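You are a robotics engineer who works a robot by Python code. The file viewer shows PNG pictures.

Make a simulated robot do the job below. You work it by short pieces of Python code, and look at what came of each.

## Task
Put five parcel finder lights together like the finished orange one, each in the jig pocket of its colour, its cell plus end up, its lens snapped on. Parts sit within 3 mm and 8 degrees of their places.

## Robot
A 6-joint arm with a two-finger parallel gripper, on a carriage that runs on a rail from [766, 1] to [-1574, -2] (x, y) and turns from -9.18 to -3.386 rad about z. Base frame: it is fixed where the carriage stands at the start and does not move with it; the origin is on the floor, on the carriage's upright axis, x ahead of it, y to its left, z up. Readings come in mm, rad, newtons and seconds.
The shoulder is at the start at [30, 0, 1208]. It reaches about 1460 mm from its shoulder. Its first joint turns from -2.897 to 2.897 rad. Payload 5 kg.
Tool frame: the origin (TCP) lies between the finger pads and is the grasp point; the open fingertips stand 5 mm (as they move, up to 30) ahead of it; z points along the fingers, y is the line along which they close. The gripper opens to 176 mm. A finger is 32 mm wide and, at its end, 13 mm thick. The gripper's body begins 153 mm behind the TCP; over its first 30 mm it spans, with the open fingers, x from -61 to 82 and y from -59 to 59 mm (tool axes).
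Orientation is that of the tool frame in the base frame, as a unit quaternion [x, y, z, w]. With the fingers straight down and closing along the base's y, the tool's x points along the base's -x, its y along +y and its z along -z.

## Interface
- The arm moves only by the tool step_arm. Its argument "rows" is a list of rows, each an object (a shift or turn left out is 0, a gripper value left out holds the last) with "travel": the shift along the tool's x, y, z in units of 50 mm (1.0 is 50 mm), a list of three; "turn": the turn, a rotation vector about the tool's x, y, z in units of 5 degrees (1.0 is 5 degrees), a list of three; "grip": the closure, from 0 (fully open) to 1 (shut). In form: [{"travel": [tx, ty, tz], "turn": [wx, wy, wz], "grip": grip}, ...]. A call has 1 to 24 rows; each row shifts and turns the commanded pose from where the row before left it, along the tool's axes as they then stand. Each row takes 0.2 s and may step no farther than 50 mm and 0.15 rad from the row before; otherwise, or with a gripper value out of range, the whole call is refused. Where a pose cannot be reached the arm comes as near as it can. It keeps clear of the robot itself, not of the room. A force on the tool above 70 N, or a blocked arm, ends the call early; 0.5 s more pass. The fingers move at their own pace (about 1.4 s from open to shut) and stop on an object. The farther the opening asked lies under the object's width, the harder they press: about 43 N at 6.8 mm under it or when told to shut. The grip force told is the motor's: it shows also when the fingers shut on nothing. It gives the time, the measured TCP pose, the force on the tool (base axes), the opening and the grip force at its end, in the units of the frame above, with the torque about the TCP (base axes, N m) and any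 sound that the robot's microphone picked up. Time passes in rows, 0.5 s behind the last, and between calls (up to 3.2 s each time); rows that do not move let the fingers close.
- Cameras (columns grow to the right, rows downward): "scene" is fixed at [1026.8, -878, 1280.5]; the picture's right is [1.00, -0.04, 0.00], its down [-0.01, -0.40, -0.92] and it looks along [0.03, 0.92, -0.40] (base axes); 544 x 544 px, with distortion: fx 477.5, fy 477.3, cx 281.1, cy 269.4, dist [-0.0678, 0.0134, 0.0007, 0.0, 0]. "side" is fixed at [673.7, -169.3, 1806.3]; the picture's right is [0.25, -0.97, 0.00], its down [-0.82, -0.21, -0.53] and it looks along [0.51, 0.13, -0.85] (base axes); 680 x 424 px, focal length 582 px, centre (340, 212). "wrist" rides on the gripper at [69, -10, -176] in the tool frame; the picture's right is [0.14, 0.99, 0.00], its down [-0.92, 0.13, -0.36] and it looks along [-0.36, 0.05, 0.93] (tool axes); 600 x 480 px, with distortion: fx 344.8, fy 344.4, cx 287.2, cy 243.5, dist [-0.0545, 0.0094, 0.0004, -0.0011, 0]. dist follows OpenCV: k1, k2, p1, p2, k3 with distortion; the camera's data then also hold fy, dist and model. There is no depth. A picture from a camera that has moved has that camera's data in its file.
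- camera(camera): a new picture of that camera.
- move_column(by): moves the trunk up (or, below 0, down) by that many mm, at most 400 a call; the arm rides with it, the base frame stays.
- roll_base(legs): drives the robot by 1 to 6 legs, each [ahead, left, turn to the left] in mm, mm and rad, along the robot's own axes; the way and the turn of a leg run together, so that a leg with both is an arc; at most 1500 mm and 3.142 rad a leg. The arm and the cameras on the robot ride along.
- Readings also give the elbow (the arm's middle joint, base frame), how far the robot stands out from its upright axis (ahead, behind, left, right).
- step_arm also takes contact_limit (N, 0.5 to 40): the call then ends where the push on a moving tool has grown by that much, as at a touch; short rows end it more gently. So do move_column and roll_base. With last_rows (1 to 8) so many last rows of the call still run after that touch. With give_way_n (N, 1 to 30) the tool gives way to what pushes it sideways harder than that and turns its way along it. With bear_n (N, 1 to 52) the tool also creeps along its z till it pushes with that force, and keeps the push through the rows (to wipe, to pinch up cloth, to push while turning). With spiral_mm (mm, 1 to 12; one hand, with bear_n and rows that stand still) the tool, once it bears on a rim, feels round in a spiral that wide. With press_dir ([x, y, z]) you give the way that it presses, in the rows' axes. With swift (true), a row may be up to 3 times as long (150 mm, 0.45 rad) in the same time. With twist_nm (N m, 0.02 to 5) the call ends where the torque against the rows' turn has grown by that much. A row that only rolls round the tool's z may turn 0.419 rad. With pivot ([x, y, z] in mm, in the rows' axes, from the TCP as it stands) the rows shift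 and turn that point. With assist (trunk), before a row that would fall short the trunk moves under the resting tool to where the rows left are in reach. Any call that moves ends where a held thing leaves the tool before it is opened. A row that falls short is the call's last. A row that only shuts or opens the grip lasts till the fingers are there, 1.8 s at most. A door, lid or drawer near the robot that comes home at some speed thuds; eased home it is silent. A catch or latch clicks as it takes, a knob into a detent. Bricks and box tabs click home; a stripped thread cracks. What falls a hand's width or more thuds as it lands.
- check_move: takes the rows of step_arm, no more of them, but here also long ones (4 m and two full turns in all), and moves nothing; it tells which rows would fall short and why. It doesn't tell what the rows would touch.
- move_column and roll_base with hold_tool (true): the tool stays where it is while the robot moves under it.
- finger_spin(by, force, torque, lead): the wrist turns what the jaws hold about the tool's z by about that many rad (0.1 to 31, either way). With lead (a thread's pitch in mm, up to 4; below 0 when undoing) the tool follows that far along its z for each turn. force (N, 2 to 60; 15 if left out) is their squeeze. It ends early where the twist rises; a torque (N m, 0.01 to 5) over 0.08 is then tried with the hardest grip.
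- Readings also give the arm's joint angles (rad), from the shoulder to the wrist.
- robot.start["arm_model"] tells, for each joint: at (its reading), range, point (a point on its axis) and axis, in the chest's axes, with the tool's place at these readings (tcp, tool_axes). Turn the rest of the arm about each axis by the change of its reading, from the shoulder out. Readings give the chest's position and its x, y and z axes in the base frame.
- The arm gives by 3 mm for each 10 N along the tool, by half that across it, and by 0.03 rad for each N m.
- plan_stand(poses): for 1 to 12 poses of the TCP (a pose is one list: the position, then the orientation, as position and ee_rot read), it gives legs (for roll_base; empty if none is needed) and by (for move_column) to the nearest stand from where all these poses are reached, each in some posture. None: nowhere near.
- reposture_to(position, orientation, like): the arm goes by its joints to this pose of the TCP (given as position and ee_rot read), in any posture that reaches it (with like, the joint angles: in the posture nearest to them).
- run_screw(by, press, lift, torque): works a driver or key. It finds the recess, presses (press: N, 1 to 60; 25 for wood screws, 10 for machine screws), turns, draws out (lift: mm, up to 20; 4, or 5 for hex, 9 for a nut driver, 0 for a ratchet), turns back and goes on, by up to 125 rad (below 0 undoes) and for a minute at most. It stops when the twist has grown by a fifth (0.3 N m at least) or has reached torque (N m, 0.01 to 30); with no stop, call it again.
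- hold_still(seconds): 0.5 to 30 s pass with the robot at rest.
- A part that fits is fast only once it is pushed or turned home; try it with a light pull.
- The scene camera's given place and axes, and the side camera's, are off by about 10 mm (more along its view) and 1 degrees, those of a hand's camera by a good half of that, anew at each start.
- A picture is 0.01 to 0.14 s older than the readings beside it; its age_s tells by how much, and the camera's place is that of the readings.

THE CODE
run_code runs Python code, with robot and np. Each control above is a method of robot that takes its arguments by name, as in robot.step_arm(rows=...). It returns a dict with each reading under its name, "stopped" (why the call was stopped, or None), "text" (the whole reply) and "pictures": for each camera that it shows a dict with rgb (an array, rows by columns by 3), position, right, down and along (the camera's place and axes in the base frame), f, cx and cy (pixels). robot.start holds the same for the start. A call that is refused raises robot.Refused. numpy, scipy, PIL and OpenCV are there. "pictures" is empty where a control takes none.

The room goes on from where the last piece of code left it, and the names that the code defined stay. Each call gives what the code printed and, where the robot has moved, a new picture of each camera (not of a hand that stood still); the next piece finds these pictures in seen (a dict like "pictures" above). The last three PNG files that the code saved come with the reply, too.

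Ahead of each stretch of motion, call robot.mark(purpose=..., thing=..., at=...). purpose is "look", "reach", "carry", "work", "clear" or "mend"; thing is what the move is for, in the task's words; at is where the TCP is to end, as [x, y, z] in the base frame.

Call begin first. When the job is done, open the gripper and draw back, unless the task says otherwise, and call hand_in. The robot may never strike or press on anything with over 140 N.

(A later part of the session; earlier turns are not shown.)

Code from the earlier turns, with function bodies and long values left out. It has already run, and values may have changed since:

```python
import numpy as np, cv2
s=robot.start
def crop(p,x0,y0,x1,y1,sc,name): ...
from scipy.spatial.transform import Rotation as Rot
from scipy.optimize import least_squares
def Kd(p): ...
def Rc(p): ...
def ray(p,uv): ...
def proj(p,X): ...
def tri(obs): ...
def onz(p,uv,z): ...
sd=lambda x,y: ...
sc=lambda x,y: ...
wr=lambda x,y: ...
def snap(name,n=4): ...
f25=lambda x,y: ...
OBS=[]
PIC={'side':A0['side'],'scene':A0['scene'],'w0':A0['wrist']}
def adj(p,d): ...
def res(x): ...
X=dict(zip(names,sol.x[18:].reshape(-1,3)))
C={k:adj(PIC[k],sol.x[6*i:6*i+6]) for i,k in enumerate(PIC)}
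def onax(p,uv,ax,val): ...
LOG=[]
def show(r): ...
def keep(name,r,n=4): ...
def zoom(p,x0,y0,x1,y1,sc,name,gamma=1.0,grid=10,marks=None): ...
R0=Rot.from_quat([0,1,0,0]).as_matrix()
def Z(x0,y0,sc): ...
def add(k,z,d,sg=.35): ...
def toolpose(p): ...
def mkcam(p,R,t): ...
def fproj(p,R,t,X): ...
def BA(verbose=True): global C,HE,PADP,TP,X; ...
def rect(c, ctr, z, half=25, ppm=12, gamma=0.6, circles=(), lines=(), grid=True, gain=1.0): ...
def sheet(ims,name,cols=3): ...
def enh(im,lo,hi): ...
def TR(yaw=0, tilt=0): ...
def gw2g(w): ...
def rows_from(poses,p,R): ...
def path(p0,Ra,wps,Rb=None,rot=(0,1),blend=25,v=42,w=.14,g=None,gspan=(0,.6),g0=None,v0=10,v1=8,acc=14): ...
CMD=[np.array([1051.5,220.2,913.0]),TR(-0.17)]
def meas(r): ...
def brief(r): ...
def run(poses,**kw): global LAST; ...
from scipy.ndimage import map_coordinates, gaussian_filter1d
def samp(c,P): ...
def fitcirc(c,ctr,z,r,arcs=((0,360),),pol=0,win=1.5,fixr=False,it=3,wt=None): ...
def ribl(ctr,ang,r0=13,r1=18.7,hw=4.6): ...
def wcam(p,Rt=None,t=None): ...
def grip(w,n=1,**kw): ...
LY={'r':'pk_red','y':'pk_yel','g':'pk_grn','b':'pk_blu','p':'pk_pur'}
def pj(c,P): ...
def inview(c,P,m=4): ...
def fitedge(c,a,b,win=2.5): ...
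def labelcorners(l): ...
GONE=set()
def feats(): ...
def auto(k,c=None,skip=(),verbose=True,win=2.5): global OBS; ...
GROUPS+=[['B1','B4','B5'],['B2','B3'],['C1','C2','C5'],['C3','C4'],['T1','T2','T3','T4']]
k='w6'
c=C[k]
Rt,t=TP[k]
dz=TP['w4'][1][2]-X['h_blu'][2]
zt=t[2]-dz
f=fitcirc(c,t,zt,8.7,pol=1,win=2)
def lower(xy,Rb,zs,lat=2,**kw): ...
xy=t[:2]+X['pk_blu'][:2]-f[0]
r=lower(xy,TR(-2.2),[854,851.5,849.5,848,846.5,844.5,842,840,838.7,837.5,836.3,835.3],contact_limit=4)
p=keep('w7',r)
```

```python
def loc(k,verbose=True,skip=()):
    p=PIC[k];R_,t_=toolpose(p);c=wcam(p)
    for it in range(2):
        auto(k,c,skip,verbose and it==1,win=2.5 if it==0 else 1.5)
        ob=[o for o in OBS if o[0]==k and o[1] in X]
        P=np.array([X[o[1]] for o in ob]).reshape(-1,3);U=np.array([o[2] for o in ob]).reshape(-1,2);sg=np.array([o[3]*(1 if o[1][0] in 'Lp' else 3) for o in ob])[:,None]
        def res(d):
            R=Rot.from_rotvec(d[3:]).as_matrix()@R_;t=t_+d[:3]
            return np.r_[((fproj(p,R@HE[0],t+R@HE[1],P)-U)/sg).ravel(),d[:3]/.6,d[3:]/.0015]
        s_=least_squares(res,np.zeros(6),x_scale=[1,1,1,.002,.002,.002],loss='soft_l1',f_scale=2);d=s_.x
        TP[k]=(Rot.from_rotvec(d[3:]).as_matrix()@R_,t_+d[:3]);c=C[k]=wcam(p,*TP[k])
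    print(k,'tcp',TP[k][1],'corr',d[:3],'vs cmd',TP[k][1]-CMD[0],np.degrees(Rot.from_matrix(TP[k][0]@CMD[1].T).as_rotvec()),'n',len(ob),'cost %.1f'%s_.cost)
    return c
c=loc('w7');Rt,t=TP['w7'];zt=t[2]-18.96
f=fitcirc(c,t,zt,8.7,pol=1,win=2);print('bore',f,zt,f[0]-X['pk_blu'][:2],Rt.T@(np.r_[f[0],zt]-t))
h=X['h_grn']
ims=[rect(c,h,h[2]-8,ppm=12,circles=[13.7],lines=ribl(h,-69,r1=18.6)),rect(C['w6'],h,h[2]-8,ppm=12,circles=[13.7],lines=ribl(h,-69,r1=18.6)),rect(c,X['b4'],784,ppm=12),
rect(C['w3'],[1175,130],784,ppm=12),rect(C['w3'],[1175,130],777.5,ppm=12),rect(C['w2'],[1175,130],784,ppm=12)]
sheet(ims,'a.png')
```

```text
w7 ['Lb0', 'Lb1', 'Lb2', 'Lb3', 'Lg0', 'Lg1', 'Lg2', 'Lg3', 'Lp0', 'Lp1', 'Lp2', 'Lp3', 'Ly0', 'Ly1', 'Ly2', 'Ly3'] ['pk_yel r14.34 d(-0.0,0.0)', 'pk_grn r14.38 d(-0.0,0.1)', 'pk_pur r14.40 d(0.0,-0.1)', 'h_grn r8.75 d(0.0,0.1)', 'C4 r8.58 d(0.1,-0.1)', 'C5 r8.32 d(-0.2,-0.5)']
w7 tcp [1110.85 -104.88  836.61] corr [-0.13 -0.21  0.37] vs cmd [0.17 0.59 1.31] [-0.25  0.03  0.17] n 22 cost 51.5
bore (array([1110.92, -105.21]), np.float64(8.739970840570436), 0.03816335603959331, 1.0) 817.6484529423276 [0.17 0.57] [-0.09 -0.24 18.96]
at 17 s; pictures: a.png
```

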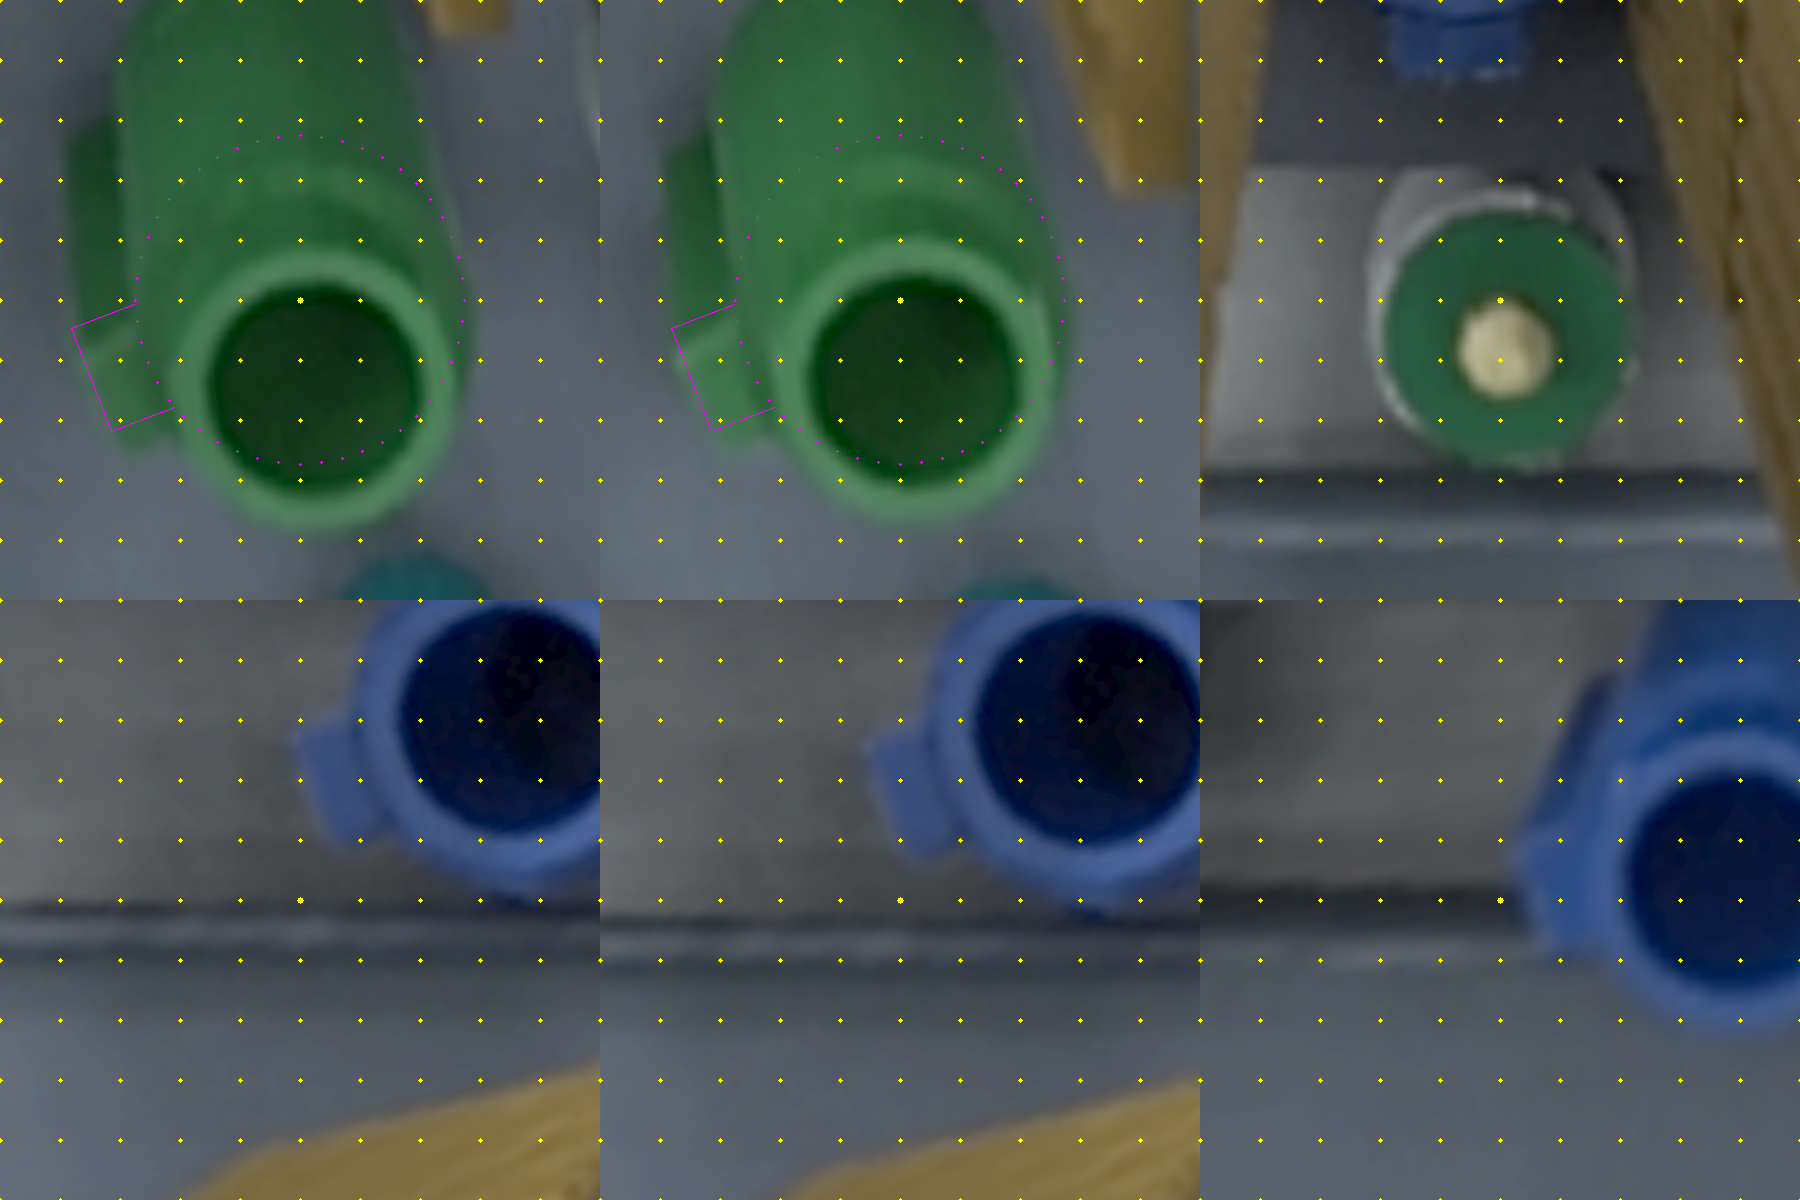

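```python
def clear(thing,w,dz,wend=None):
    tgt=CMD[0]+[0,0,dz];robot.mark(purpose='clear',thing=thing,at=tgt.tolist())
    ps=[(CMD[0].copy(),CMD[1],gw2g(w))]+path(*CMD,[tgt],v0=8,v1=16)
    return run(ps)
def reach(thing,tgt,Rb,w,zc,w0=None,rot=(0,-22),blend=22,pre=None,**kw):
    tgt=np.array(tgt,float);robot.mark(purpose='reach',thing=thing,at=tgt.tolist())
    ps=path(*CMD,(pre or [])+[np.r_[tgt[:2],zc],tgt],Rb,rot=rot,blend=blend,g=gw2g(w),g0=None if w0 is None else gw2g(w0),gspan=(0,.5),v1=5)
    ck=robot.check_move(rows=rows_from(ps,*CMD))['text'];print(len(ps),ck)
    assert 'every row' in ck
    return run(ps,**kw)
CMD[0]=TP['w7'][1]+[0,-.2,0]
r=clear('blue housing',40,36)
keep('w8',r);c=loc('w8');f=fitcirc(c,X['pk_blu'],817.8,8.7,pol=1,win=2);print('blue bore',f);X['in_blu']=np.r_[f[0],817.8]
h=X['h_grn']
r=reach('green housing',h+[0,0,13],TR(-68),40,873,rot=(0,-35))
GONE.add('h_grn');keep('w9',r);c=loc('w9');Rt,t=TP['w9']
f=fitcirc(c,h,h[2],8.7,pol=1,win=2.5);print('bore',f,Rt.T@(np.r_[f[0],h[2]]-t))
sheet([rect(c,f[0],h[2]-6,ppm=14,circles=[13.7],lines=ribl(f[0],-68,r1=17.8))],'a.png',1)
```

```text
t 18.8 pos [1111.4 -104.6  873.5] err [0.55 0.48 0.89] rot err(deg) [-0.23 -0.11  0.37] {'stopped': None, 'wrist_force': [0.0, -1.0, -0.5], 'grip_width': 39.7, 'grip_force': 0.0, "joints allow a turn about the tool's z of": [3.142, -2.793]} M [0.03, 0.02, -0.02] trunk -45.0
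w8 ['Lb0', 'Lb1', 'Lb2', 'Lb3', 'Lg0', 'Lg1', 'Lg2', 'Lg3', 'Lp0', 'Lp1', 'Lp2', 'Lp3', 'Lr3', 'Ly0', 'Ly1', 'Ly2', 'Ly3'] ['pk_red r14.36 d(-0.0,-0.0)', 'pk_yel r14.38 d(0.0,0.0)', 'pk_grn r14.37 d(-0.0,0.0)', 'pk_pur r14.35 d(0.0,-0.1)', 'h_grn r8.69 d(-0.1,0.0)', 'C2 r8.46 d(-0.0,-0.1)', 'C4 r8.54 d(-0.3,-0.2)', 'C5 r8.37 d(-0.2,-0.6)']
w8 tcp [1110.56 -104.59  873.96] corr [-0.68  0.48  0.76] vs cmd [-0.28  0.49  1.35] [-0.24 -0.    0.2 ] n 26 cost 37.7
blue bore (array([1110.87, -105.19]), np.float64(8.694873843368287), 0.03662936882457846, 1.0)
11 every row is in reach
t 21.4 pos [1221.7  -81.1  825.9] err [-0.09  0.61 -0.11] rot err(deg) [-0.03  0.16  0.02] {'stopped': None, 'wrist_force': [0.1, 0.4, -0.1], 'grip_width': 39.7, 'grip_force': 0.1, "joints allow a turn about the tool's z of": [1.92, -4.014]} M [0.0, -0.02, 0.04] trunk -45.0
w9 ['Lb0', 'Lb1', 'Lp2'] ['pk_grn r14.38 d(-0.0,0.0)', 'pk_pur r14.32 d(-0.1,0.0)', 'C3 r8.49 d(0.1,0.4)', 'in_blu r8.67 d(0.5,0.4)']
w9 tcp [1221.19  -81.07  825.81] corr [-0.56  0.12 -0.09] vs cmd [-0.6   0.64 -0.2 ] [ 0.03  0.08 -0.11] n 7 cost 17.1
bore (array([1221.7 ,  -81.71]), np.float64(8.761050446383264), 0.03560120057666083, 1.0) [-0.8   0.25 12.8 ]
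at 21 s; pictures: scene, wrist, side, a.png
```

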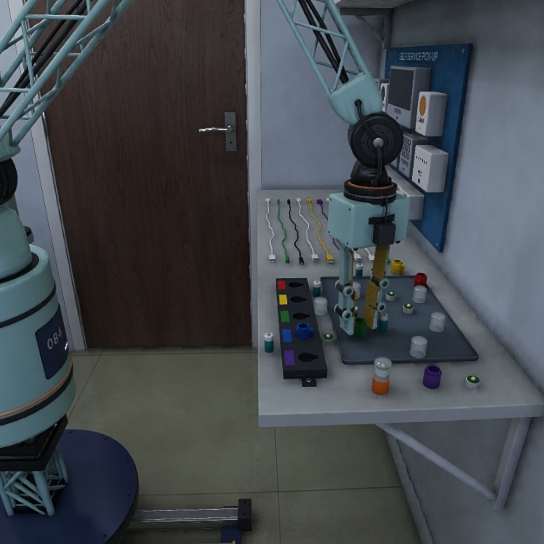

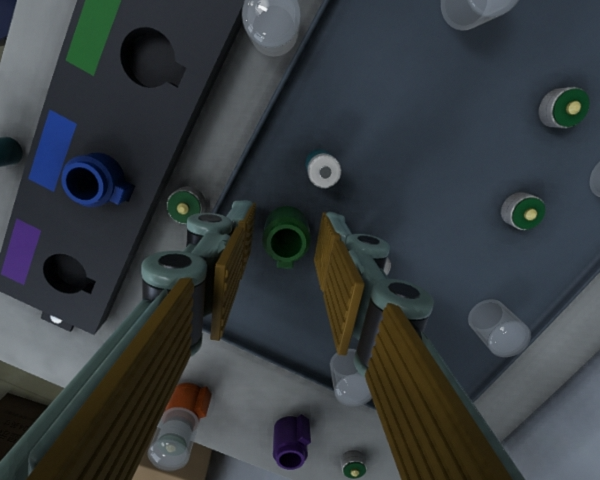

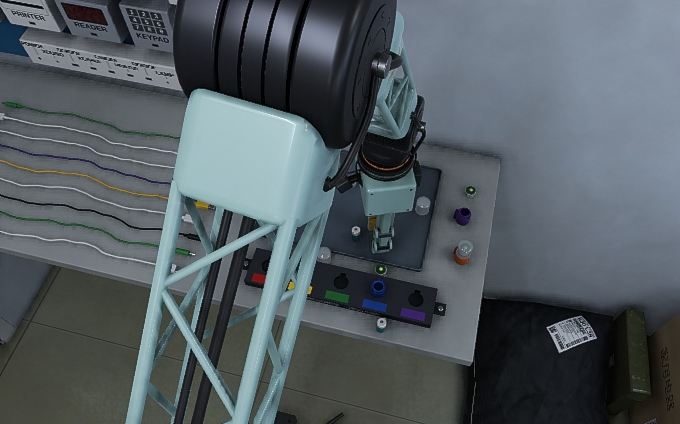

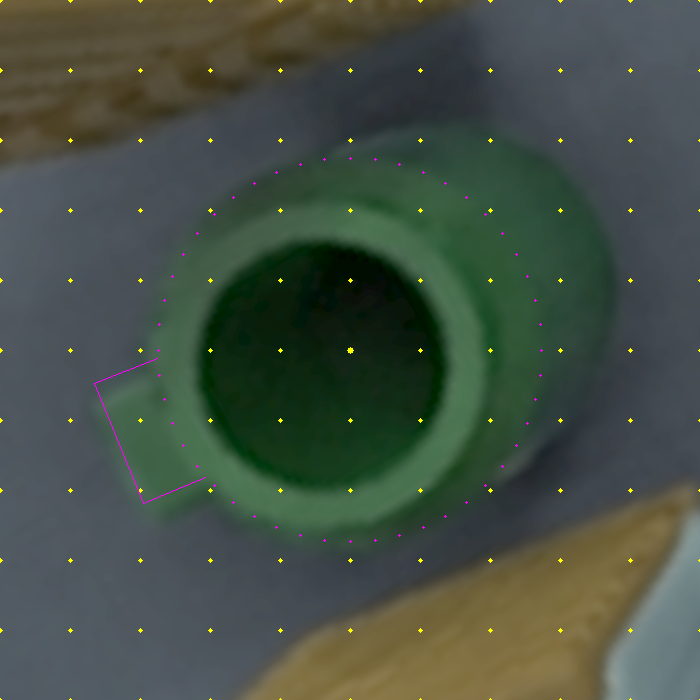

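```python
def fitrib(c,ctr,z,a0,span=12):
    best=[];A=np.arange(a0-span,a0+span+.01,.25);d=np.arange(-7.5,7.51,.1);rr=np.arange(14.6,16.9,.4)
    for a in A:
        u=np.array([np.cos(np.radians(a)),np.sin(np.radians(a)),0]);v=np.array([-u[1],u[0],0])
        P=np.r_[ctr[:2],z]+u*rr[:,None,None]+v*d[None,:,None];uv=pj(c,P.reshape(-1,3)).astype(np.float32).reshape(len(rr),len(d),2)
        I=cv2.remap(c['rgb'].astype(np.float32),uv[...,0],uv[...,1],cv2.INTER_CUBIC).mean(0)
        G=np.linalg.norm(gaussian_filter1d(I,3,axis=0,order=1),axis=1)
        best.append(max(np.sqrt(np.interp(-h_,d,G)*np.interp(h_,d,G)) for h_ in(4.3,4.5,4.7)))
    return A[int(np.argmax(best))],max(best)
print('rib',fitrib(c,f[0],h[2]-6,-66))
for k in('w6','w7'):
    zt=TP[k][1][2]-18.96;ff=fitcirc(C[k],TP[k][1],zt,8.7,pol=1,win=2);print(k,fitrib(C[k],ff[0],zt-6,0))
def take(thing,w1,w2):
    robot.mark(purpose='reach',thing=thing,at=CMD[0].tolist())
    return run([(CMD[0],CMD[1],gw2g(w)) for w in (w1,w2)])
def carry(thing,tgt,Rb,zc,rot=(30,-20),blend=22,pre=None,**kw):
    tgt=np.array(tgt,float);robot.mark(purpose='carry',thing=thing,at=tgt.tolist())
    ps=path(*CMD,[np.r_[CMD[0][:2],zc]]+(pre or [])+[np.r_[tgt[:2],zc],tgt],Rb,rot=rot,blend=blend,v1=5)
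    ck=robot.check_move(rows=rows_from(ps,*CMD))['text'];print(len(ps),ck)
    assert 'every row' in ck
    return run(ps,**kw)
held=Rt.T@(np.r_[f[0],h[2]]-t);held[1]=-.24
r=take('green housing',31,21)
assert 26<r['grip_width']<30
Rb=TR(-4);top=np.r_[X['pk_grn'][:2],834.5]
r=carry('green housing',top-Rb@held,Rb,878)
def hover_h(k,pk,held,a0=0):
    keep(k,LAST);c=loc(k);Rt,t=TP[k];top=t+Rt@held
    f=fitcirc(c,top,top[2],8.7,pol=1,win=2);a=fitrib(c,f[0],top[2]-6,a0)
    print('bore',f,'z',top[2],'off',f[0]-X[pk][:2],'in hand',Rt.T@(np.r_[f[0],top[2]]-t),'rib',a)
    sheet([rect(c,f[0],top[2]-6,ppm=12,circles=[13.7],lines=ribl(f[0],a[0],r1=17.8)),rect(c,f[0],top[2]-31,ppm=12,circles=[13.7],gamma=.45)],'a.png',2)
    return f[0],top[2],a[0]
hv=hover_h('w10','pk_grn',held)
```

```text
rib (np.float64(-64.75), np.float64(1.8460627164454853))
w6 (np.float64(0.75), np.float64(1.2266914461077145))
w7 (np.float64(-1.0), np.float64(1.6199717961022602))
t 22.4 pos [1221.7  -81.1  825.9] err [-0.09  0.61 -0.11] rot err(deg) [-0.03  0.16  0.02] {'stopped': None, 'wrist_force': [0.9, -0.9, -0.7], 'mean force': [0.17, -0.05, 0.0], 'grip_width': 27.9, 'grip_force': 37.1, "joints allow a turn about the tool's z of": [1.92, -4.014]} M [0.0, -0.01, 0.0] trunk -45.0
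12 every row is in reach
t 25.3 pos [1109.1  -32.9  849. ] err [-0.91  0.51  1.7 ] rot err(deg) [ 0.01  0.34 -0.24] {'stopped': None, 'wrist_force': [-1.3, -0.1, -0.2], 'grip_width': 27.9, 'grip_force': 37.2, "joints allow a turn about the tool's z of": [2.967, -2.967]} M [-0.01, -0.01, -0.04] trunk -45.0
w10 ['Lb0', 'Lb1', 'Lb2', 'Lb3', 'Lg0', 'Lg1', 'Lg2', 'Lg3', 'Lp0', 'Lp1', 'Lp2', 'Lp3', 'Lr0', 'Lr1', 'Lr2', 'Lr3', 'Ly0', 'Ly1', 'Ly2', 'Ly3'] ['pk_red r14.36 d(-0.0,-0.0)', 'pk_yel r14.36 d(-0.1,0.0)', 'pk_pur r14.39 d(0.1,-0.2)', 'C2 r8.47 d(-0.0,-0.0)', 'C3 r8.49 d(0.4,0.3)', 'C4 r8.54 d(0.1,-0.2)', 'C5 r8.19 d(-0.2,-0.9)', 'in_blu r8.72 d(-0.1,0.3)']
w10 tcp [1108.88  -32.64  848.03] corr [ 0.4  -0.08 -0.14] vs cmd [-1.13  0.77  0.73] [-0.08  0.33 -0.22] n 28 cost 51.0
bore (array([1109.62,  -32.93]), np.float64(8.802065750123433), 0.03937517084688391, 1.0) z 835.222305703983 off [-1.17  0.78] in hand [-0.82 -0.21 12.8 ] rib (np.float64(-0.25), np.float64(1.7079001193795575))
at 25 s; pictures: scene, wrist, side, a.png
```

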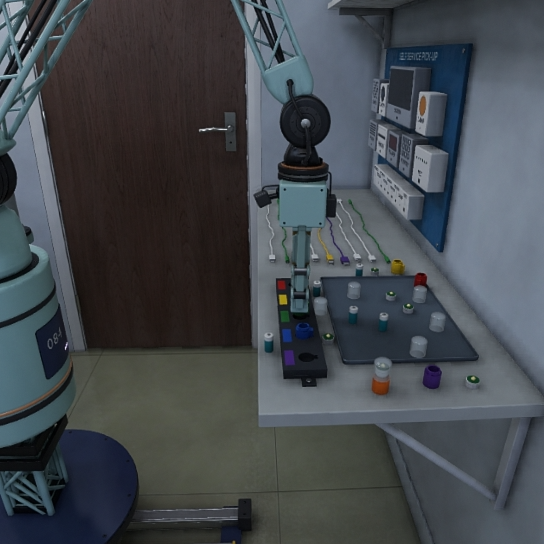

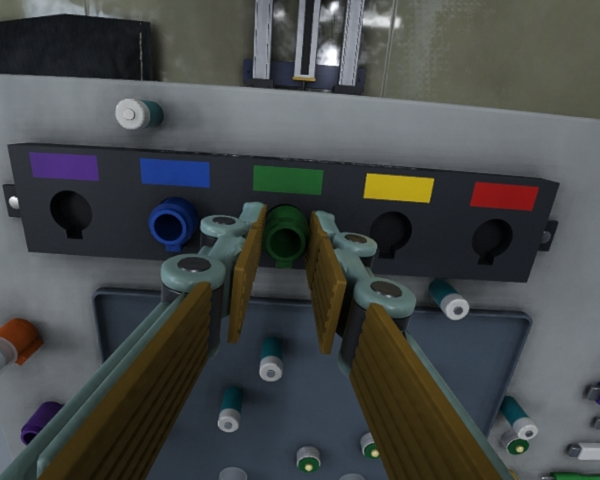

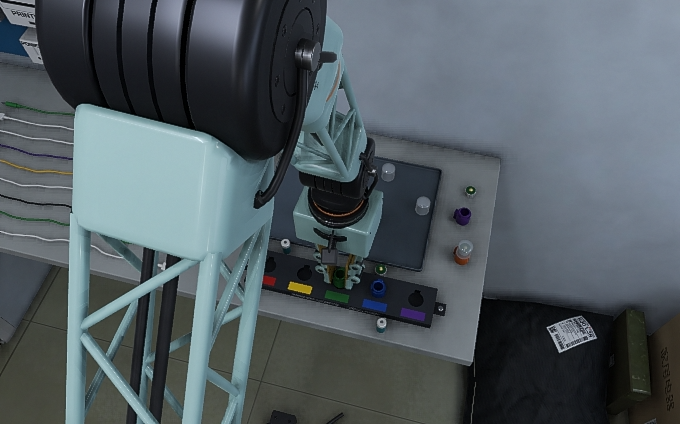

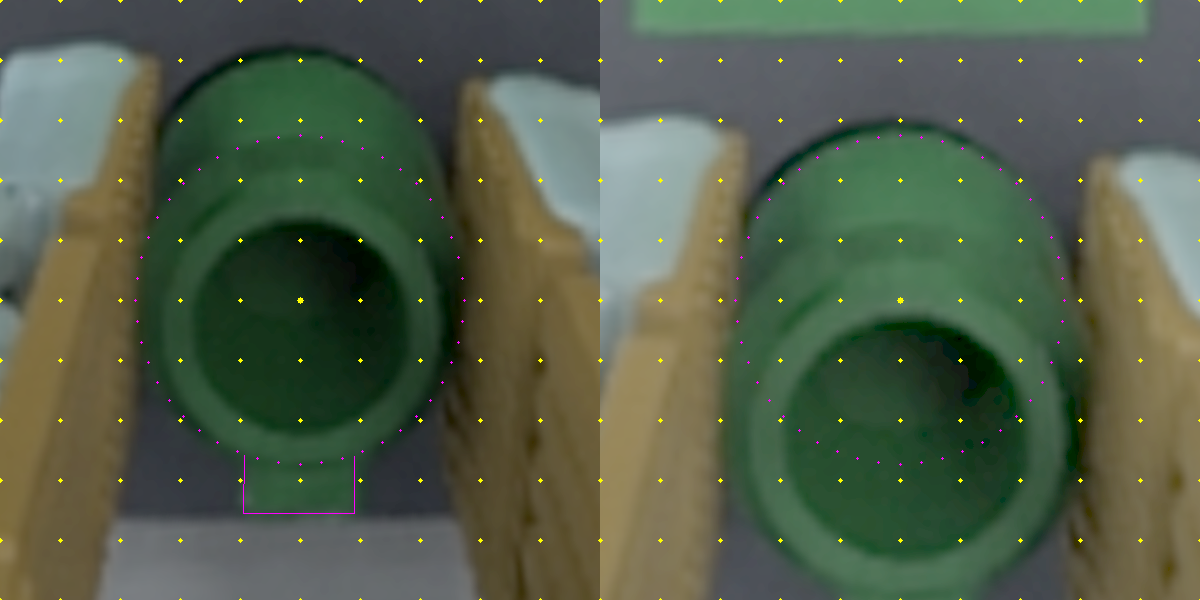

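```python
def rotz(a): return Rot.from_euler('z',a,degrees=True).as_matrix()
NW=[10]
def nk(): NW[0]+=1;return 'w%d'%NW[0]
def shift(dxy,dzs,dyaw=0,lat=2,about=None,**kw):
    p0=CMD[0].copy();Rb=rotz(dyaw)@CMD[1];xy=p0[:2]+np.array(dxy)
    if about is not None:
        e=(CMD[1]@about);xy=xy+e[:2]-(rotz(dyaw)@e)[:2]
    return lower(xy,Rb,[p0[2]-d for d in dzs],lat,**kw)
def fixcmd(r,z0):
    # after a stop the command lies where the tool got to
    if r['stopped']: CMD[0][2]=r['position'][2]-z0
def seat_h(thing,pk,held,hv):
    for it in range(3):
        xy,zt,a=hv;off=X[pk][:2]-xy;gap=zt-31-796.9
        if np.linalg.norm(off)<.45 and abs(a)<1.6 or gap<2.2: break
        d=max(gap-(3 if it==0 else 1.5),.8);robot.mark(purpose='carry',thing=thing,at=(CMD[0]+np.r_[off,-d]).tolist())
        shift(off,[d*.5,d*.85,d],-a,about=held);hv=hover_h(nk(),pk,held)
    xy,zt,a=hv;off=X[pk][:2]-xy;gap=zt-31-796.9;D=gap+10.2
    robot.mark(purpose='carry',thing=thing,at=(CMD[0]+np.r_[off,-D]).tolist())
    zs=list(np.arange(gap-.6,0,-2.)[::-1])+[gap+.9,gap+2.6,gap+4.8,gap+7,gap+8.7,D,D+1.2,D+2.3,D+3.3]
    r=shift(off,zs,-a*.5,lat=1,about=held,contact_limit=4)
    k=nk();xy,zt,a=hover_h(k,pk,held)
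    if r['stopped']: CMD[0][2]=TP[k][1][2]-.3
    return zt
robot.mark(purpose='carry',thing='green housing',at=[1110,-33.4,830.5])
print('top',seat_h('green housing','pk_grn',held,hv))
```

```text
t 26.2 pos [1111.   -33.9  842.1] err [-0.18  0.29 -0.88] rot err(deg) [0.   0.11 0.08] {'stopped': None, 'wrist_force': [0.4, 0.7, 0.3], 'grip_width': 27.9, 'grip_force': 36.8, "joints allow a turn about the tool's z of": [2.967, -2.967]} M [-0.02, -0.03, 0.03] trunk -45.0
w11 ['Lb0', 'Lb1', 'Lb2', 'Lb3', 'Lg0', 'Lg1', 'Lg2', 'Lg3', 'Lp0', 'Lp1', 'Lp2', 'Lp3', 'Lr0', 'Lr1', 'Lr2', 'Lr3', 'Ly0', 'Ly1', 'Ly2', 'Ly3'] ['pk_red r14.36 d(-0.1,-0.1)', 'pk_yel r14.39 d(-0.0,-0.0)', 'pk_pur r14.38 d(0.1,-0.2)', 'C2 r8.48 d(-0.0,-0.0)', 'C3 r8.49 d(0.6,0.3)', 'C4 r8.59 d(0.1,-0.2)', 'C5 r8.26 d(-0.2,-0.8)', 'in_blu r8.70 d(-0.1,0.3)']
w11 tcp [1110.7   -34.3   842.85] corr [-0.52  0.3   0.76] vs cmd [-0.48 -0.11 -0.14] [-0.08  0.23 -0.02] n 28 cost 58.3
bore (array([1111.46,  -34.58]), np.float64(8.813104695752498), 0.03806970549067312, 1.0) z 830.0395017128095 off [ 0.67 -0.88] in hand [-0.82 -0.21 12.8 ] rib (np.float64(0.5), np.float64(1.3484788881716414))
t 27.6 pos [1110.4  -33.5  840.4] err [-0.11 -0.19 13.06] rot err(deg) [0.   0.11 0.33] {'stopped': "stopped in row 4: the force on the tool changed by as much as was asked; the commanded pose now lies on the row's line, as far along as the tool got", 'wrist_force': [-0.2, -0.3, 0.2], 'grip_width': 27.9, 'grip_force': 36.8, "joints allow a turn about the tool's z of": [2.967, -2.967], 'stopped in row 4': "the force on the tool changed by as much as was asked; the commanded pose now lies on the row's line, as far along as the tool got"} M [0.01, -0.05, 0.0] trunk -45.0
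w12 ['Lb0', 'Lb1', 'Lb2', 'Lb3', 'Lg0', 'Lg1', 'Lg2', 'Lg3', 'Lp0', 'Lp1', 'Lp2', 'Lp3', 'Lr0', 'Lr1', 'Lr2', 'Lr3', 'Ly0', 'Ly1', 'Ly2', 'Ly3'] ['pk_red r14.34 d(-0.0,-0.1)', 'pk_yel r14.35 d(-0.1,-0.0)', 'pk_pur r14.38 d(0.1,-0.2)', 'C2 r8.47 d(0.1,-0.1)', 'C3 r8.50 d(0.5,0.2)', 'C4 r8.59 d(0.3,-0.4)', 'C5 r8.25 d(-0.2,-0.8)', 'in_blu r8.71 d(-0.1,0.3)']
w12 tcp [1109.45  -32.81  839.82] corr [-0.51  0.37 -0.59] vs cmd [-1.06  0.51 12.48] [-0.09  0.25  0.24] n 28 cost 59.9
bore (array([1110.15,  -33.09]), np.float64(8.789771199107264), 0.031463344828264184, 1.0) z 827.0122250460279 off [-0.64  0.62] in hand [-0.77 -0.21 12.8 ] rib (np.float64(0.75), np.float64(1.5866358946766834))
top 827.0122250460279
at 28 s; pictures: scene, wrist, side, a.png
```

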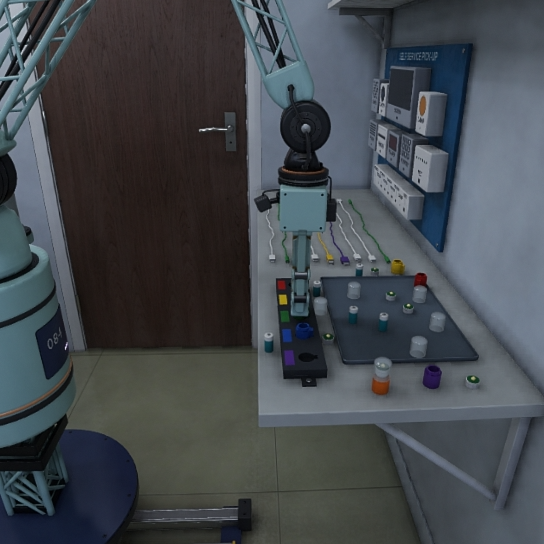

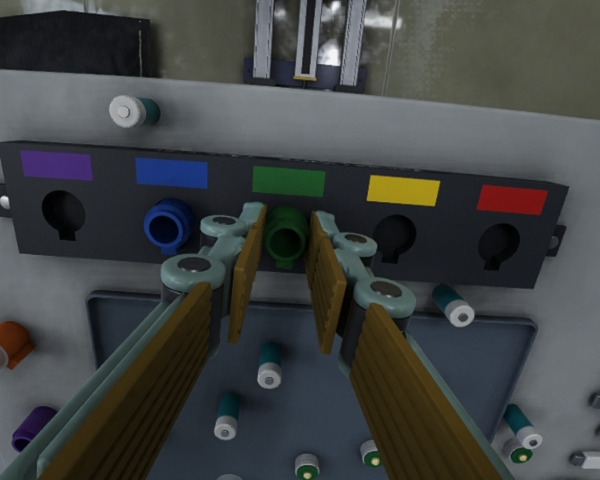

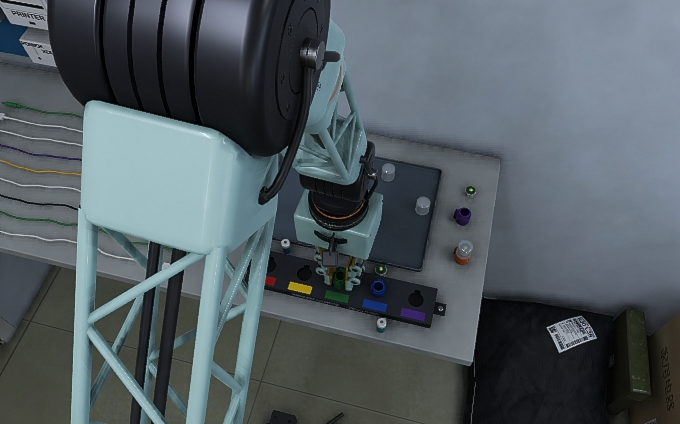

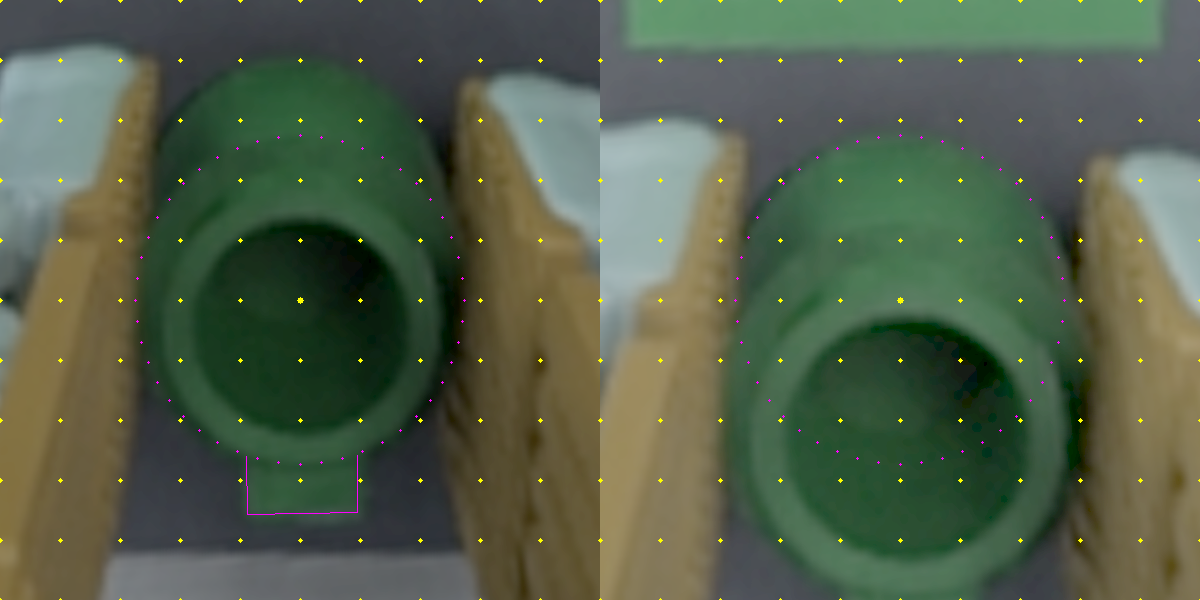

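```python
robot.mark(purpose='carry',thing='green housing',at=[1110,-33.4,830.5])
r=shift([.25,-.2],[0,1.2,2.6,4.6,6.6,8.2,9.5,10.7,11.8,12.8],0,lat=1,contact_limit=4)
k=nk();hv=hover_h(k,'pk_grn',held)
if r['stopped']: CMD[0][2]=TP[k][1][2]-.3
```

```text
t 28.7 pos [1110.3  -33.5  840.4] err [-0.46  0.01 13.68] rot err(deg) [0.   0.11 0.33] {'stopped': "stopped in row 3: the force on the tool changed by as much as was asked; the commanded pose now lies on the row's line, as far along as the tool got", 'wrist_force': [-0.2, -1.0, 1.4], 'grip_width': 27.9, 'grip_force': 37.5, "joints allow a turn about the tool's z of": [2.967, -2.967], 'stopped in row 3': "the force on the tool changed by as much as was asked; the commanded pose now lies on the row's line, as far along as the tool got"} M [0.02, -0.01, 0.02] trunk -45.0
w13 ['Lb0', 'Lb1', 'Lb2', 'Lb3', 'Lg0', 'Lg1', 'Lg2', 'Lg3', 'Lp0', 'Lp1', 'Lp2', 'Lp3', 'Lr0', 'Lr1', 'Lr2', 'Lr3', 'Ly0', 'Ly1', 'Ly2', 'Ly3'] ['pk_red r14.33 d(-0.0,-0.1)', 'pk_yel r14.37 d(-0.1,-0.0)', 'pk_pur r14.37 d(0.0,-0.2)', 'C2 r8.47 d(0.1,-0.0)', 'C3 r8.49 d(0.5,0.2)', 'C4 r8.58 d(0.2,-0.4)', 'C5 r8.27 d(-0.2,-0.7)', 'in_blu r8.71 d(-0.1,0.3)']
w13 tcp [1109.35  -32.8   839.81] corr [-0.48  0.38 -0.61] vs cmd [-1.41  0.72 13.09] [-0.08  0.23  0.23] n 28 cost 57.1
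bore (array([1110.05,  -33.08]), np.float64(8.805497131812931), 0.03391189655036442, 1.0) z 827.0047997830557 off [-0.74  0.63] in hand [-0.77 -0.21 12.8 ] rib (np.float64(0.5), np.float64(1.3648099531208722))
at 29 s; pictures: scene, wrist, side, a.png
```

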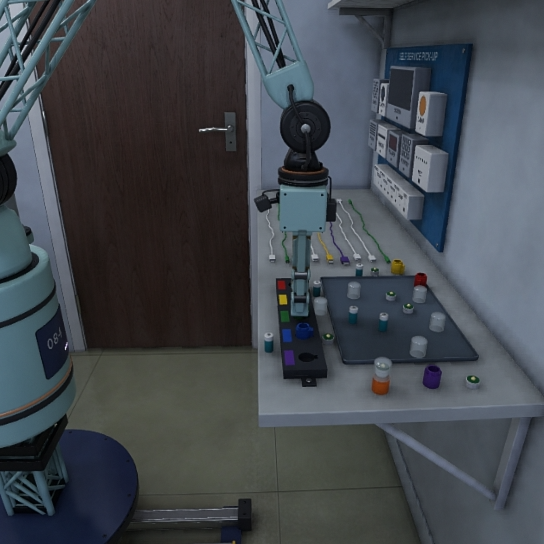

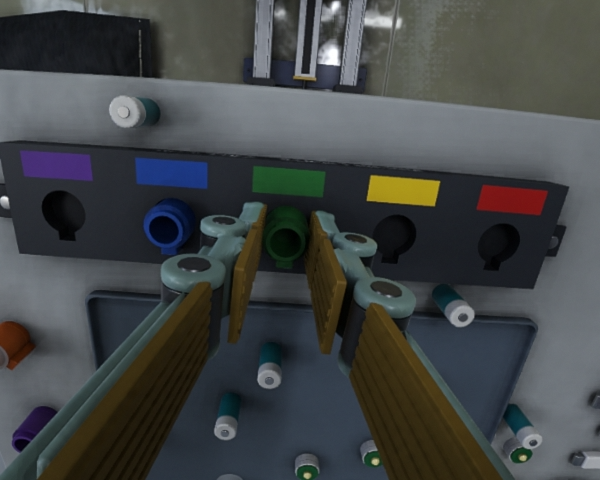

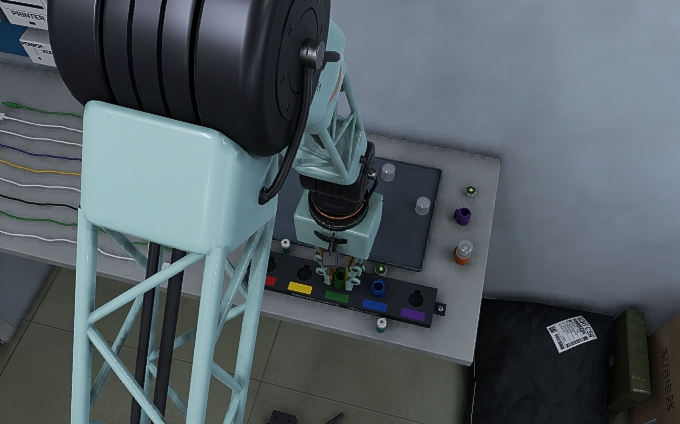

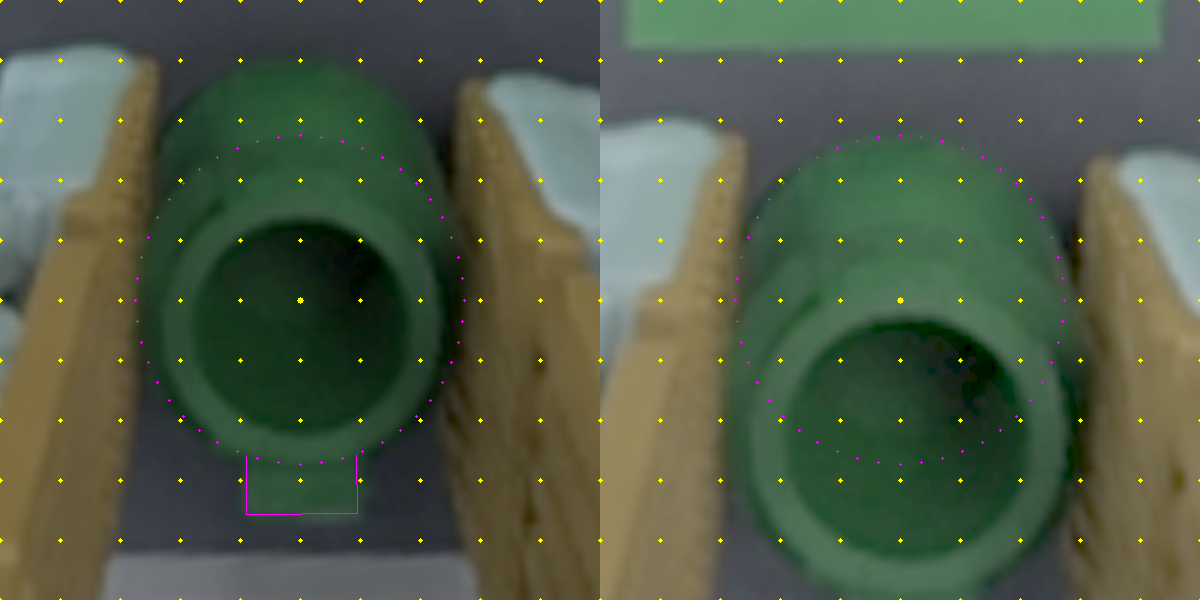

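```python
robot.mark(purpose='mend',thing='green housing',at=[1110,-33.4,840.5])
r=shift([.5,-.45],[-.9,-.9],0,lat=2)
k=nk();hv=hover_h(k,'pk_grn',held)
```

```text
t 29.3 pos [1112.1  -32.6  841.7] err [0.84 1.36 1.29] rot err(deg) [0.   0.11 0.33] {'stopped': None, 'wrist_force': [-0.5, 0.1, -0.2], 'grip_width': 27.9, 'grip_force': 37.9, "joints allow a turn about the tool's z of": [2.967, -2.967]} M [0.02, -0.03, 0.02] trunk -45.0
w14 ['Lb0', 'Lb1', 'Lb2', 'Lb3', 'Lg0', 'Lg1', 'Lg2', 'Lg3', 'Lp0', 'Lp1', 'Lp2', 'Lp3', 'Lr0', 'Lr1', 'Lr2', 'Lr3', 'Ly0', 'Ly1', 'Ly2', 'Ly3'] ['pk_red r14.38 d(-0.0,-0.1)', 'pk_yel r14.39 d(-0.0,-0.0)', 'pk_pur r14.37 d(0.1,-0.2)', 'C2 r8.50 d(-0.1,0.0)', 'C3 r8.50 d(0.5,0.2)', 'C5 r8.28 d(-0.2,-0.8)', 'in_blu r8.71 d(-0.1,0.3)']
w14 tcp [1110.49  -32.81  840.98] corr [-1.47 -0.19 -0.11] vs cmd [-0.77  1.15  0.57] [-0.08  0.27  0.25] n 27 cost 58.6
bore (array([1111.19,  -33.09]), np.float64(8.799500840339762), 0.04026253648438605, 1.0) z 828.1758958985887 off [0.4  0.62] in hand [-0.77 -0.21 12.8 ] rib (np.float64(0.75), np.float64(1.494482711992833))
at 29 s; pictures: scene, wrist, side, a.png
```

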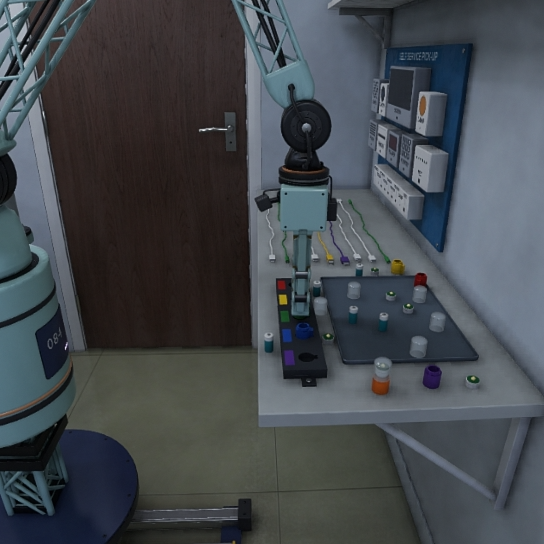

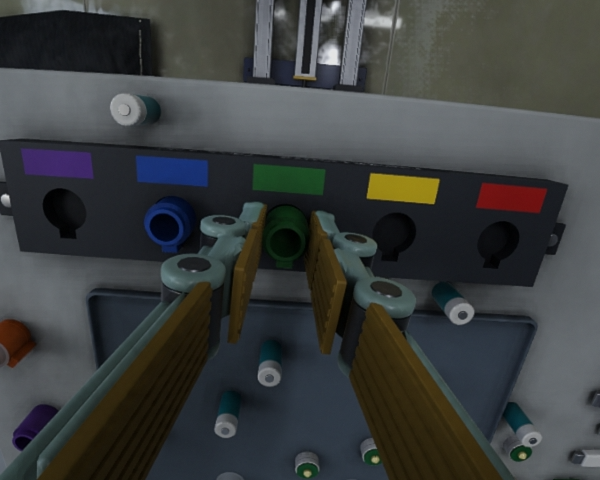

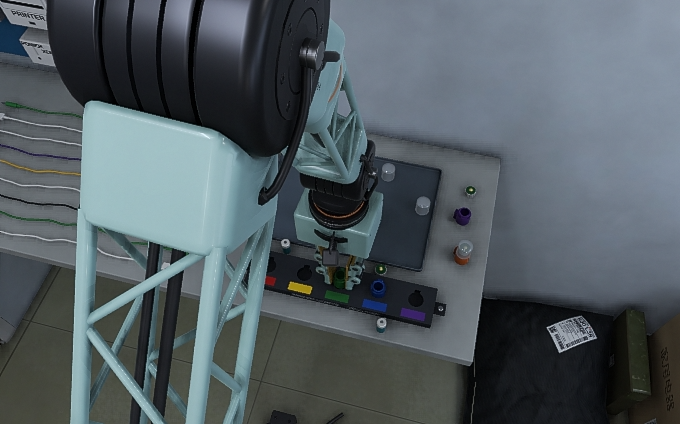

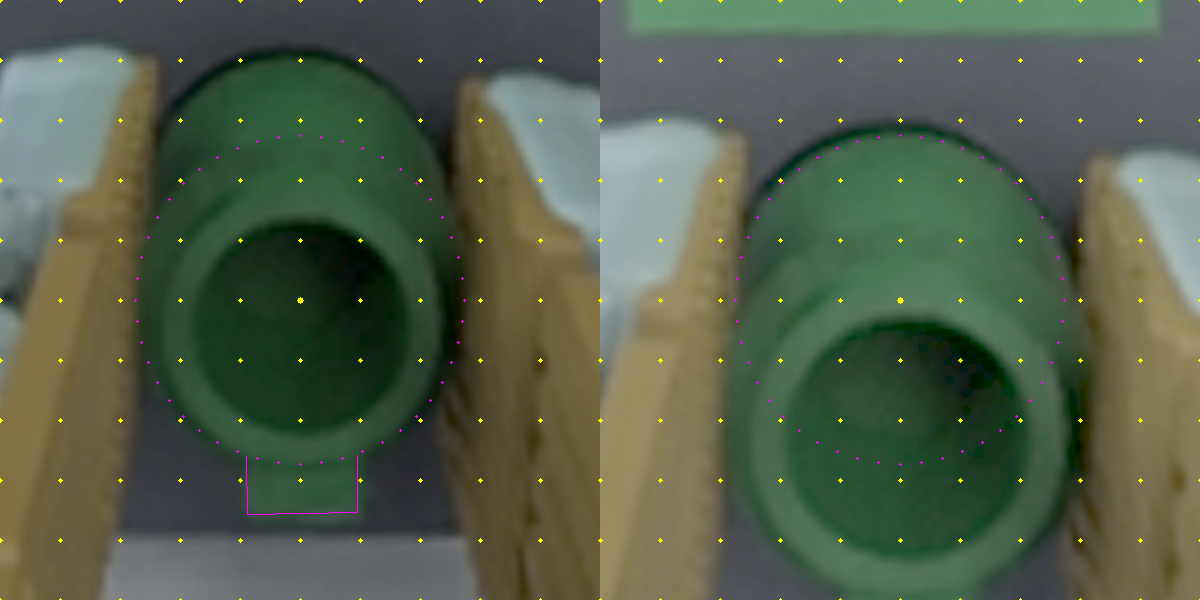

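```python
am=s['arm_model']
JP=np.array(am['point']);JA=np.array(am['axis']);JI=[0,1,3,4,5,6];q0=np.array(am['at'])
def fk(q,chest,yaw=0.):
    R=np.eye(3);t=np.zeros(3);pts_=[]
    for j in JI:
        Rj=Rot.from_rotvec(JA[j]/np.linalg.norm(JA[j])*(q[j]-q0[j])).as_matrix();pts_.append(R@JP[j]+t)
        t=R@(JP[j]-Rj@JP[j])+t;R=R@Rj
    Rz=rotz(np.degrees(yaw));return Rz@(R@np.array(am['tcp'])+t)+chest,Rz@R@np.array(am['tool_axes']).T,[Rz@p_+chest for p_ in pts_]
CH=np.array([458.4,-.05,1077.5])
def ik(p,R,qi):
    def f(x):
        q=np.zeros(7);q[JI]=x;a,b,_=fk(q,CH,-.0024);return np.r_[a-p,300*Rot.from_matrix(b@R.T).as_rotvec()]
    x=least_squares(f,np.array(qi)[JI]).x;q=np.zeros(7);q[JI]=x;return q
for cp,cR,r_ in LOG:
    q=np.array(r_['joint angles']);print(r_['time'],cp,'q',(q[JI]*1000).round(),'ik-q',((ik(cp,cR,q)-q)[JI]*1000).round(1),'fk',fk(q,CH,-.0024)[0],r_['position'])
for k in TP:
    if k[0]=='w' and 'tcp' in PIC[k] and int(k[1:])>=6: print(k,(ik(TP[k][1],TP[k][0],LOG[-1][2]['joint angles'])[JI]*1000).round(1))
```

```text
7.9 [1156.7  155.1  868. ] q [-230.  613. 1998.   -2.  532. 1555.] ik-q [-0.7 -2.5  2.6  2.  -1.4 -0.3] fk [1157.75  154.53  867.03] [1155.6, 154.3, 866.6]
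9.9 [1156.6  155.1  829. ] q [-230.  665. 2009.   -7.  471. 1491.] ik-q [-0.7 -3.   5.5  7.  -5.8 -6.1] fk [1158.3   153.92  828.34] [1158.9, 154.3, 828.1]
11.0 [1156.6  155.1  829. ] q [-230.  665. 2009.   -7.  471. 1491.] ik-q [-0.7 -3.   5.5  7.  -5.8 -6.1] fk [1158.3   153.92  828.34] [1159.0, 154.4, 828.1]
14.2 [1110.5 -105.3  856. ] q [ 166.  578. 2129.   -9.  435. -162.] ik-q [-1.  -0.   1.3  9.  -1.5 -5.4] fk [1110.65 -107.22  856.31] [1110.4, -105.5, 856.3]
17.3 [1110.68 -105.47  835.3 ] q [ 164.  607. 2135.   -7.  400. -126.] ik-q [ 1.3  1.3  2.3  7.  -3.7 -3.3] fk [1111.4  -105.71  836.6 ] [1110.7, -104.7, 836.9]
18.8 [1110.85 -105.08  872.61] q [ 162.  553. 2122.   -7.  464. -126.] ik-q [ 2.6  1.6  0.6  7.   0.5 -2.6] fk [1111.91 -104.65  873.81] [1111.4, -104.6, 873.5]
21.4 [1221.79  -81.71  826.01] q [ 108.  712. 1890.   -2.  539. 1079.] ik-q [ 0.4 -0.2  2.2  2.  -1.3 -2.9] fk [1222.9   -81.92  826.49] [1221.7, -81.1, 825.9]
22.4 [1221.79  -81.71  826.01] q [ 108.  712. 1892.   -2.  538. 1079.] ik-q [ 0.4 -0.2  0.2  2.  -0.3 -2.9] fk [1221.81  -81.8   825.93] [1221.7, -81.1, 825.9]
25.3 [1110.01  -33.41  847.3 ] q [  51.  585. 2149.   -2.  414.   21.] ik-q [ 0.1 -1.3  3.3  2.  -8.2 -4.6] fk [1109.43  -33.61  847.25] [1109.1, -32.9, 849.0]
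26.2 [1111.18  -34.19  842.98] q [  52.  593. 2147.    0.  405.    9.] ik-q [ 0.2 -2.   4.2  0.  -5.4  1.8] fk [1112.03  -34.11  842.7 ] [1111.0, -33.9, 842.1]
27.6 [1110.51  -33.31  827.34] q [  51.  597. 2150.   -2.  398.   12.] ik-q [ -0.1  16.8   7.8   2.  -27.8   4.6] fk [1111.19  -33.7   839.53] [1110.4, -33.5, 840.4]
28.7 [1110.76  -33.51  826.72] q [  51.  597. 2152.   -2.  398.   12.] ik-q [  0.2  18.    5.4   2.  -28.6   4.3] fk [1109.7   -33.62  839.09] [1110.3, -33.5, 840.4]
29.3 [1111.26  -33.96  840.41] q [  51.  595. 2149.   -2.  401.   12.] ik-q [ 0.8 -0.1  2.9  2.  -6.   3.6] fk [1111.42  -33.71  841.  ] [1112.1, -32.6, 841.7]
w6 [ 164.7  576.8 2130.6   -8.3  434.7 -161.2]
w7 [ 162.   606.3 2136.9  -11.4  398.3 -118.4]
w8 [ 161.7  552.2 2123.4   -9.3  465.5 -121. ]
w9 [ 107.8  711.9 1892.8    0.8  538.6 1077.9]
w10 [  49.   583.2 2150.4   -4.2  413.9   26.2]
w11 [  51.6  591.9 2149.3   -3.9  404.5   15.5]
w12 [  49.2  595.4 2153.1   -4.7  397.5   18.4]
w13 [  49.2  595.3 2153.6   -4.3  396.9   18.1]
w14 [  49.2  594.6 2150.2   -4.1  401.5   17.6]
at 29 s; pictures: none, as the robot has not moved
```

```python
def spiral(n=8,w=2,**kw):
    global LAST
    r=robot.step_arm(rows=[{'travel':[0,0,0]}]*2,bear_n=n,spiral_mm=w,**kw);LAST=r;brief(r);return r
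robot.mark(purpose='carry',thing='green housing',at=[1110,-33.4,830.5])
r=shift([0,-.3],[0.2,1.2,2.6,4.4,6.4,8.4,9.9,11.1,12.2,13.2],0,lat=1,contact_limit=4)
k=nk();hv=hover_h(k,'pk_grn',held)
if r['stopped']: CMD[0][2]=TP[k][1][2]-.3
```

```text
t 31.9 pos [1109.9  -33.5  830.3] err [-1.36  0.76  3.09] rot err(deg) [0.   0.11 0.33] {'stopped': "stopped in row 10: the force on the tool changed by as much as was asked; the commanded pose now lies on the row's line, as far along as the tool got", 'wrist_force': [-0.2, 0.1, 0.4], 'grip_width': 27.9, 'grip_force': 37.2, "joints allow a turn about the tool's z of": [2.967, -2.967], 'stopped in row 10': "the force on the tool changed by as much as was asked; the commanded pose now lies on the row's line, as far along as the tool got"} M [-0.01, -0.03, -0.03] trunk -45.0
w15 ['Lb0', 'Lb1', 'Lb2', 'Lb3', 'Lg0', 'Lg1', 'Lg2', 'Lg3', 'Lp0', 'Lp1', 'Lp2', 'Lp3', 'Lr0', 'Lr1', 'Lr2', 'Lr3', 'Ly0', 'Ly1', 'Ly2', 'Ly3'] ['pk_red r14.38 d(-0.0,-0.1)', 'pk_yel r14.38 d(-0.0,0.0)', 'pk_pur r14.37 d(0.1,-0.2)', 'C2 r8.45 d(-0.1,0.0)', 'C3 r8.53 d(0.5,0.3)', 'C4 r8.54 d(0.1,-0.2)', 'C5 r8.22 d(-0.2,-0.9)', 'in_blu r8.72 d(-0.1,0.4)']
w15 tcp [1109.61  -33.68  829.82] corr [-0.28  0.52 -0.16] vs cmd [-1.65  0.59  2.61] [-0.09  0.27  0.24] n 29 cost 62.0
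bore (array([1110.3 ,  -33.95]), np.float64(8.79851244306485), 0.030616283752939566, 1.0) z 817.0170758021787 off [-0.49 -0.24] in hand [-0.77 -0.2  12.8 ] rib (np.float64(1.0), np.float64(1.8235313776280988))
at 32 s; pictures: scene, wrist, side, a.png
```

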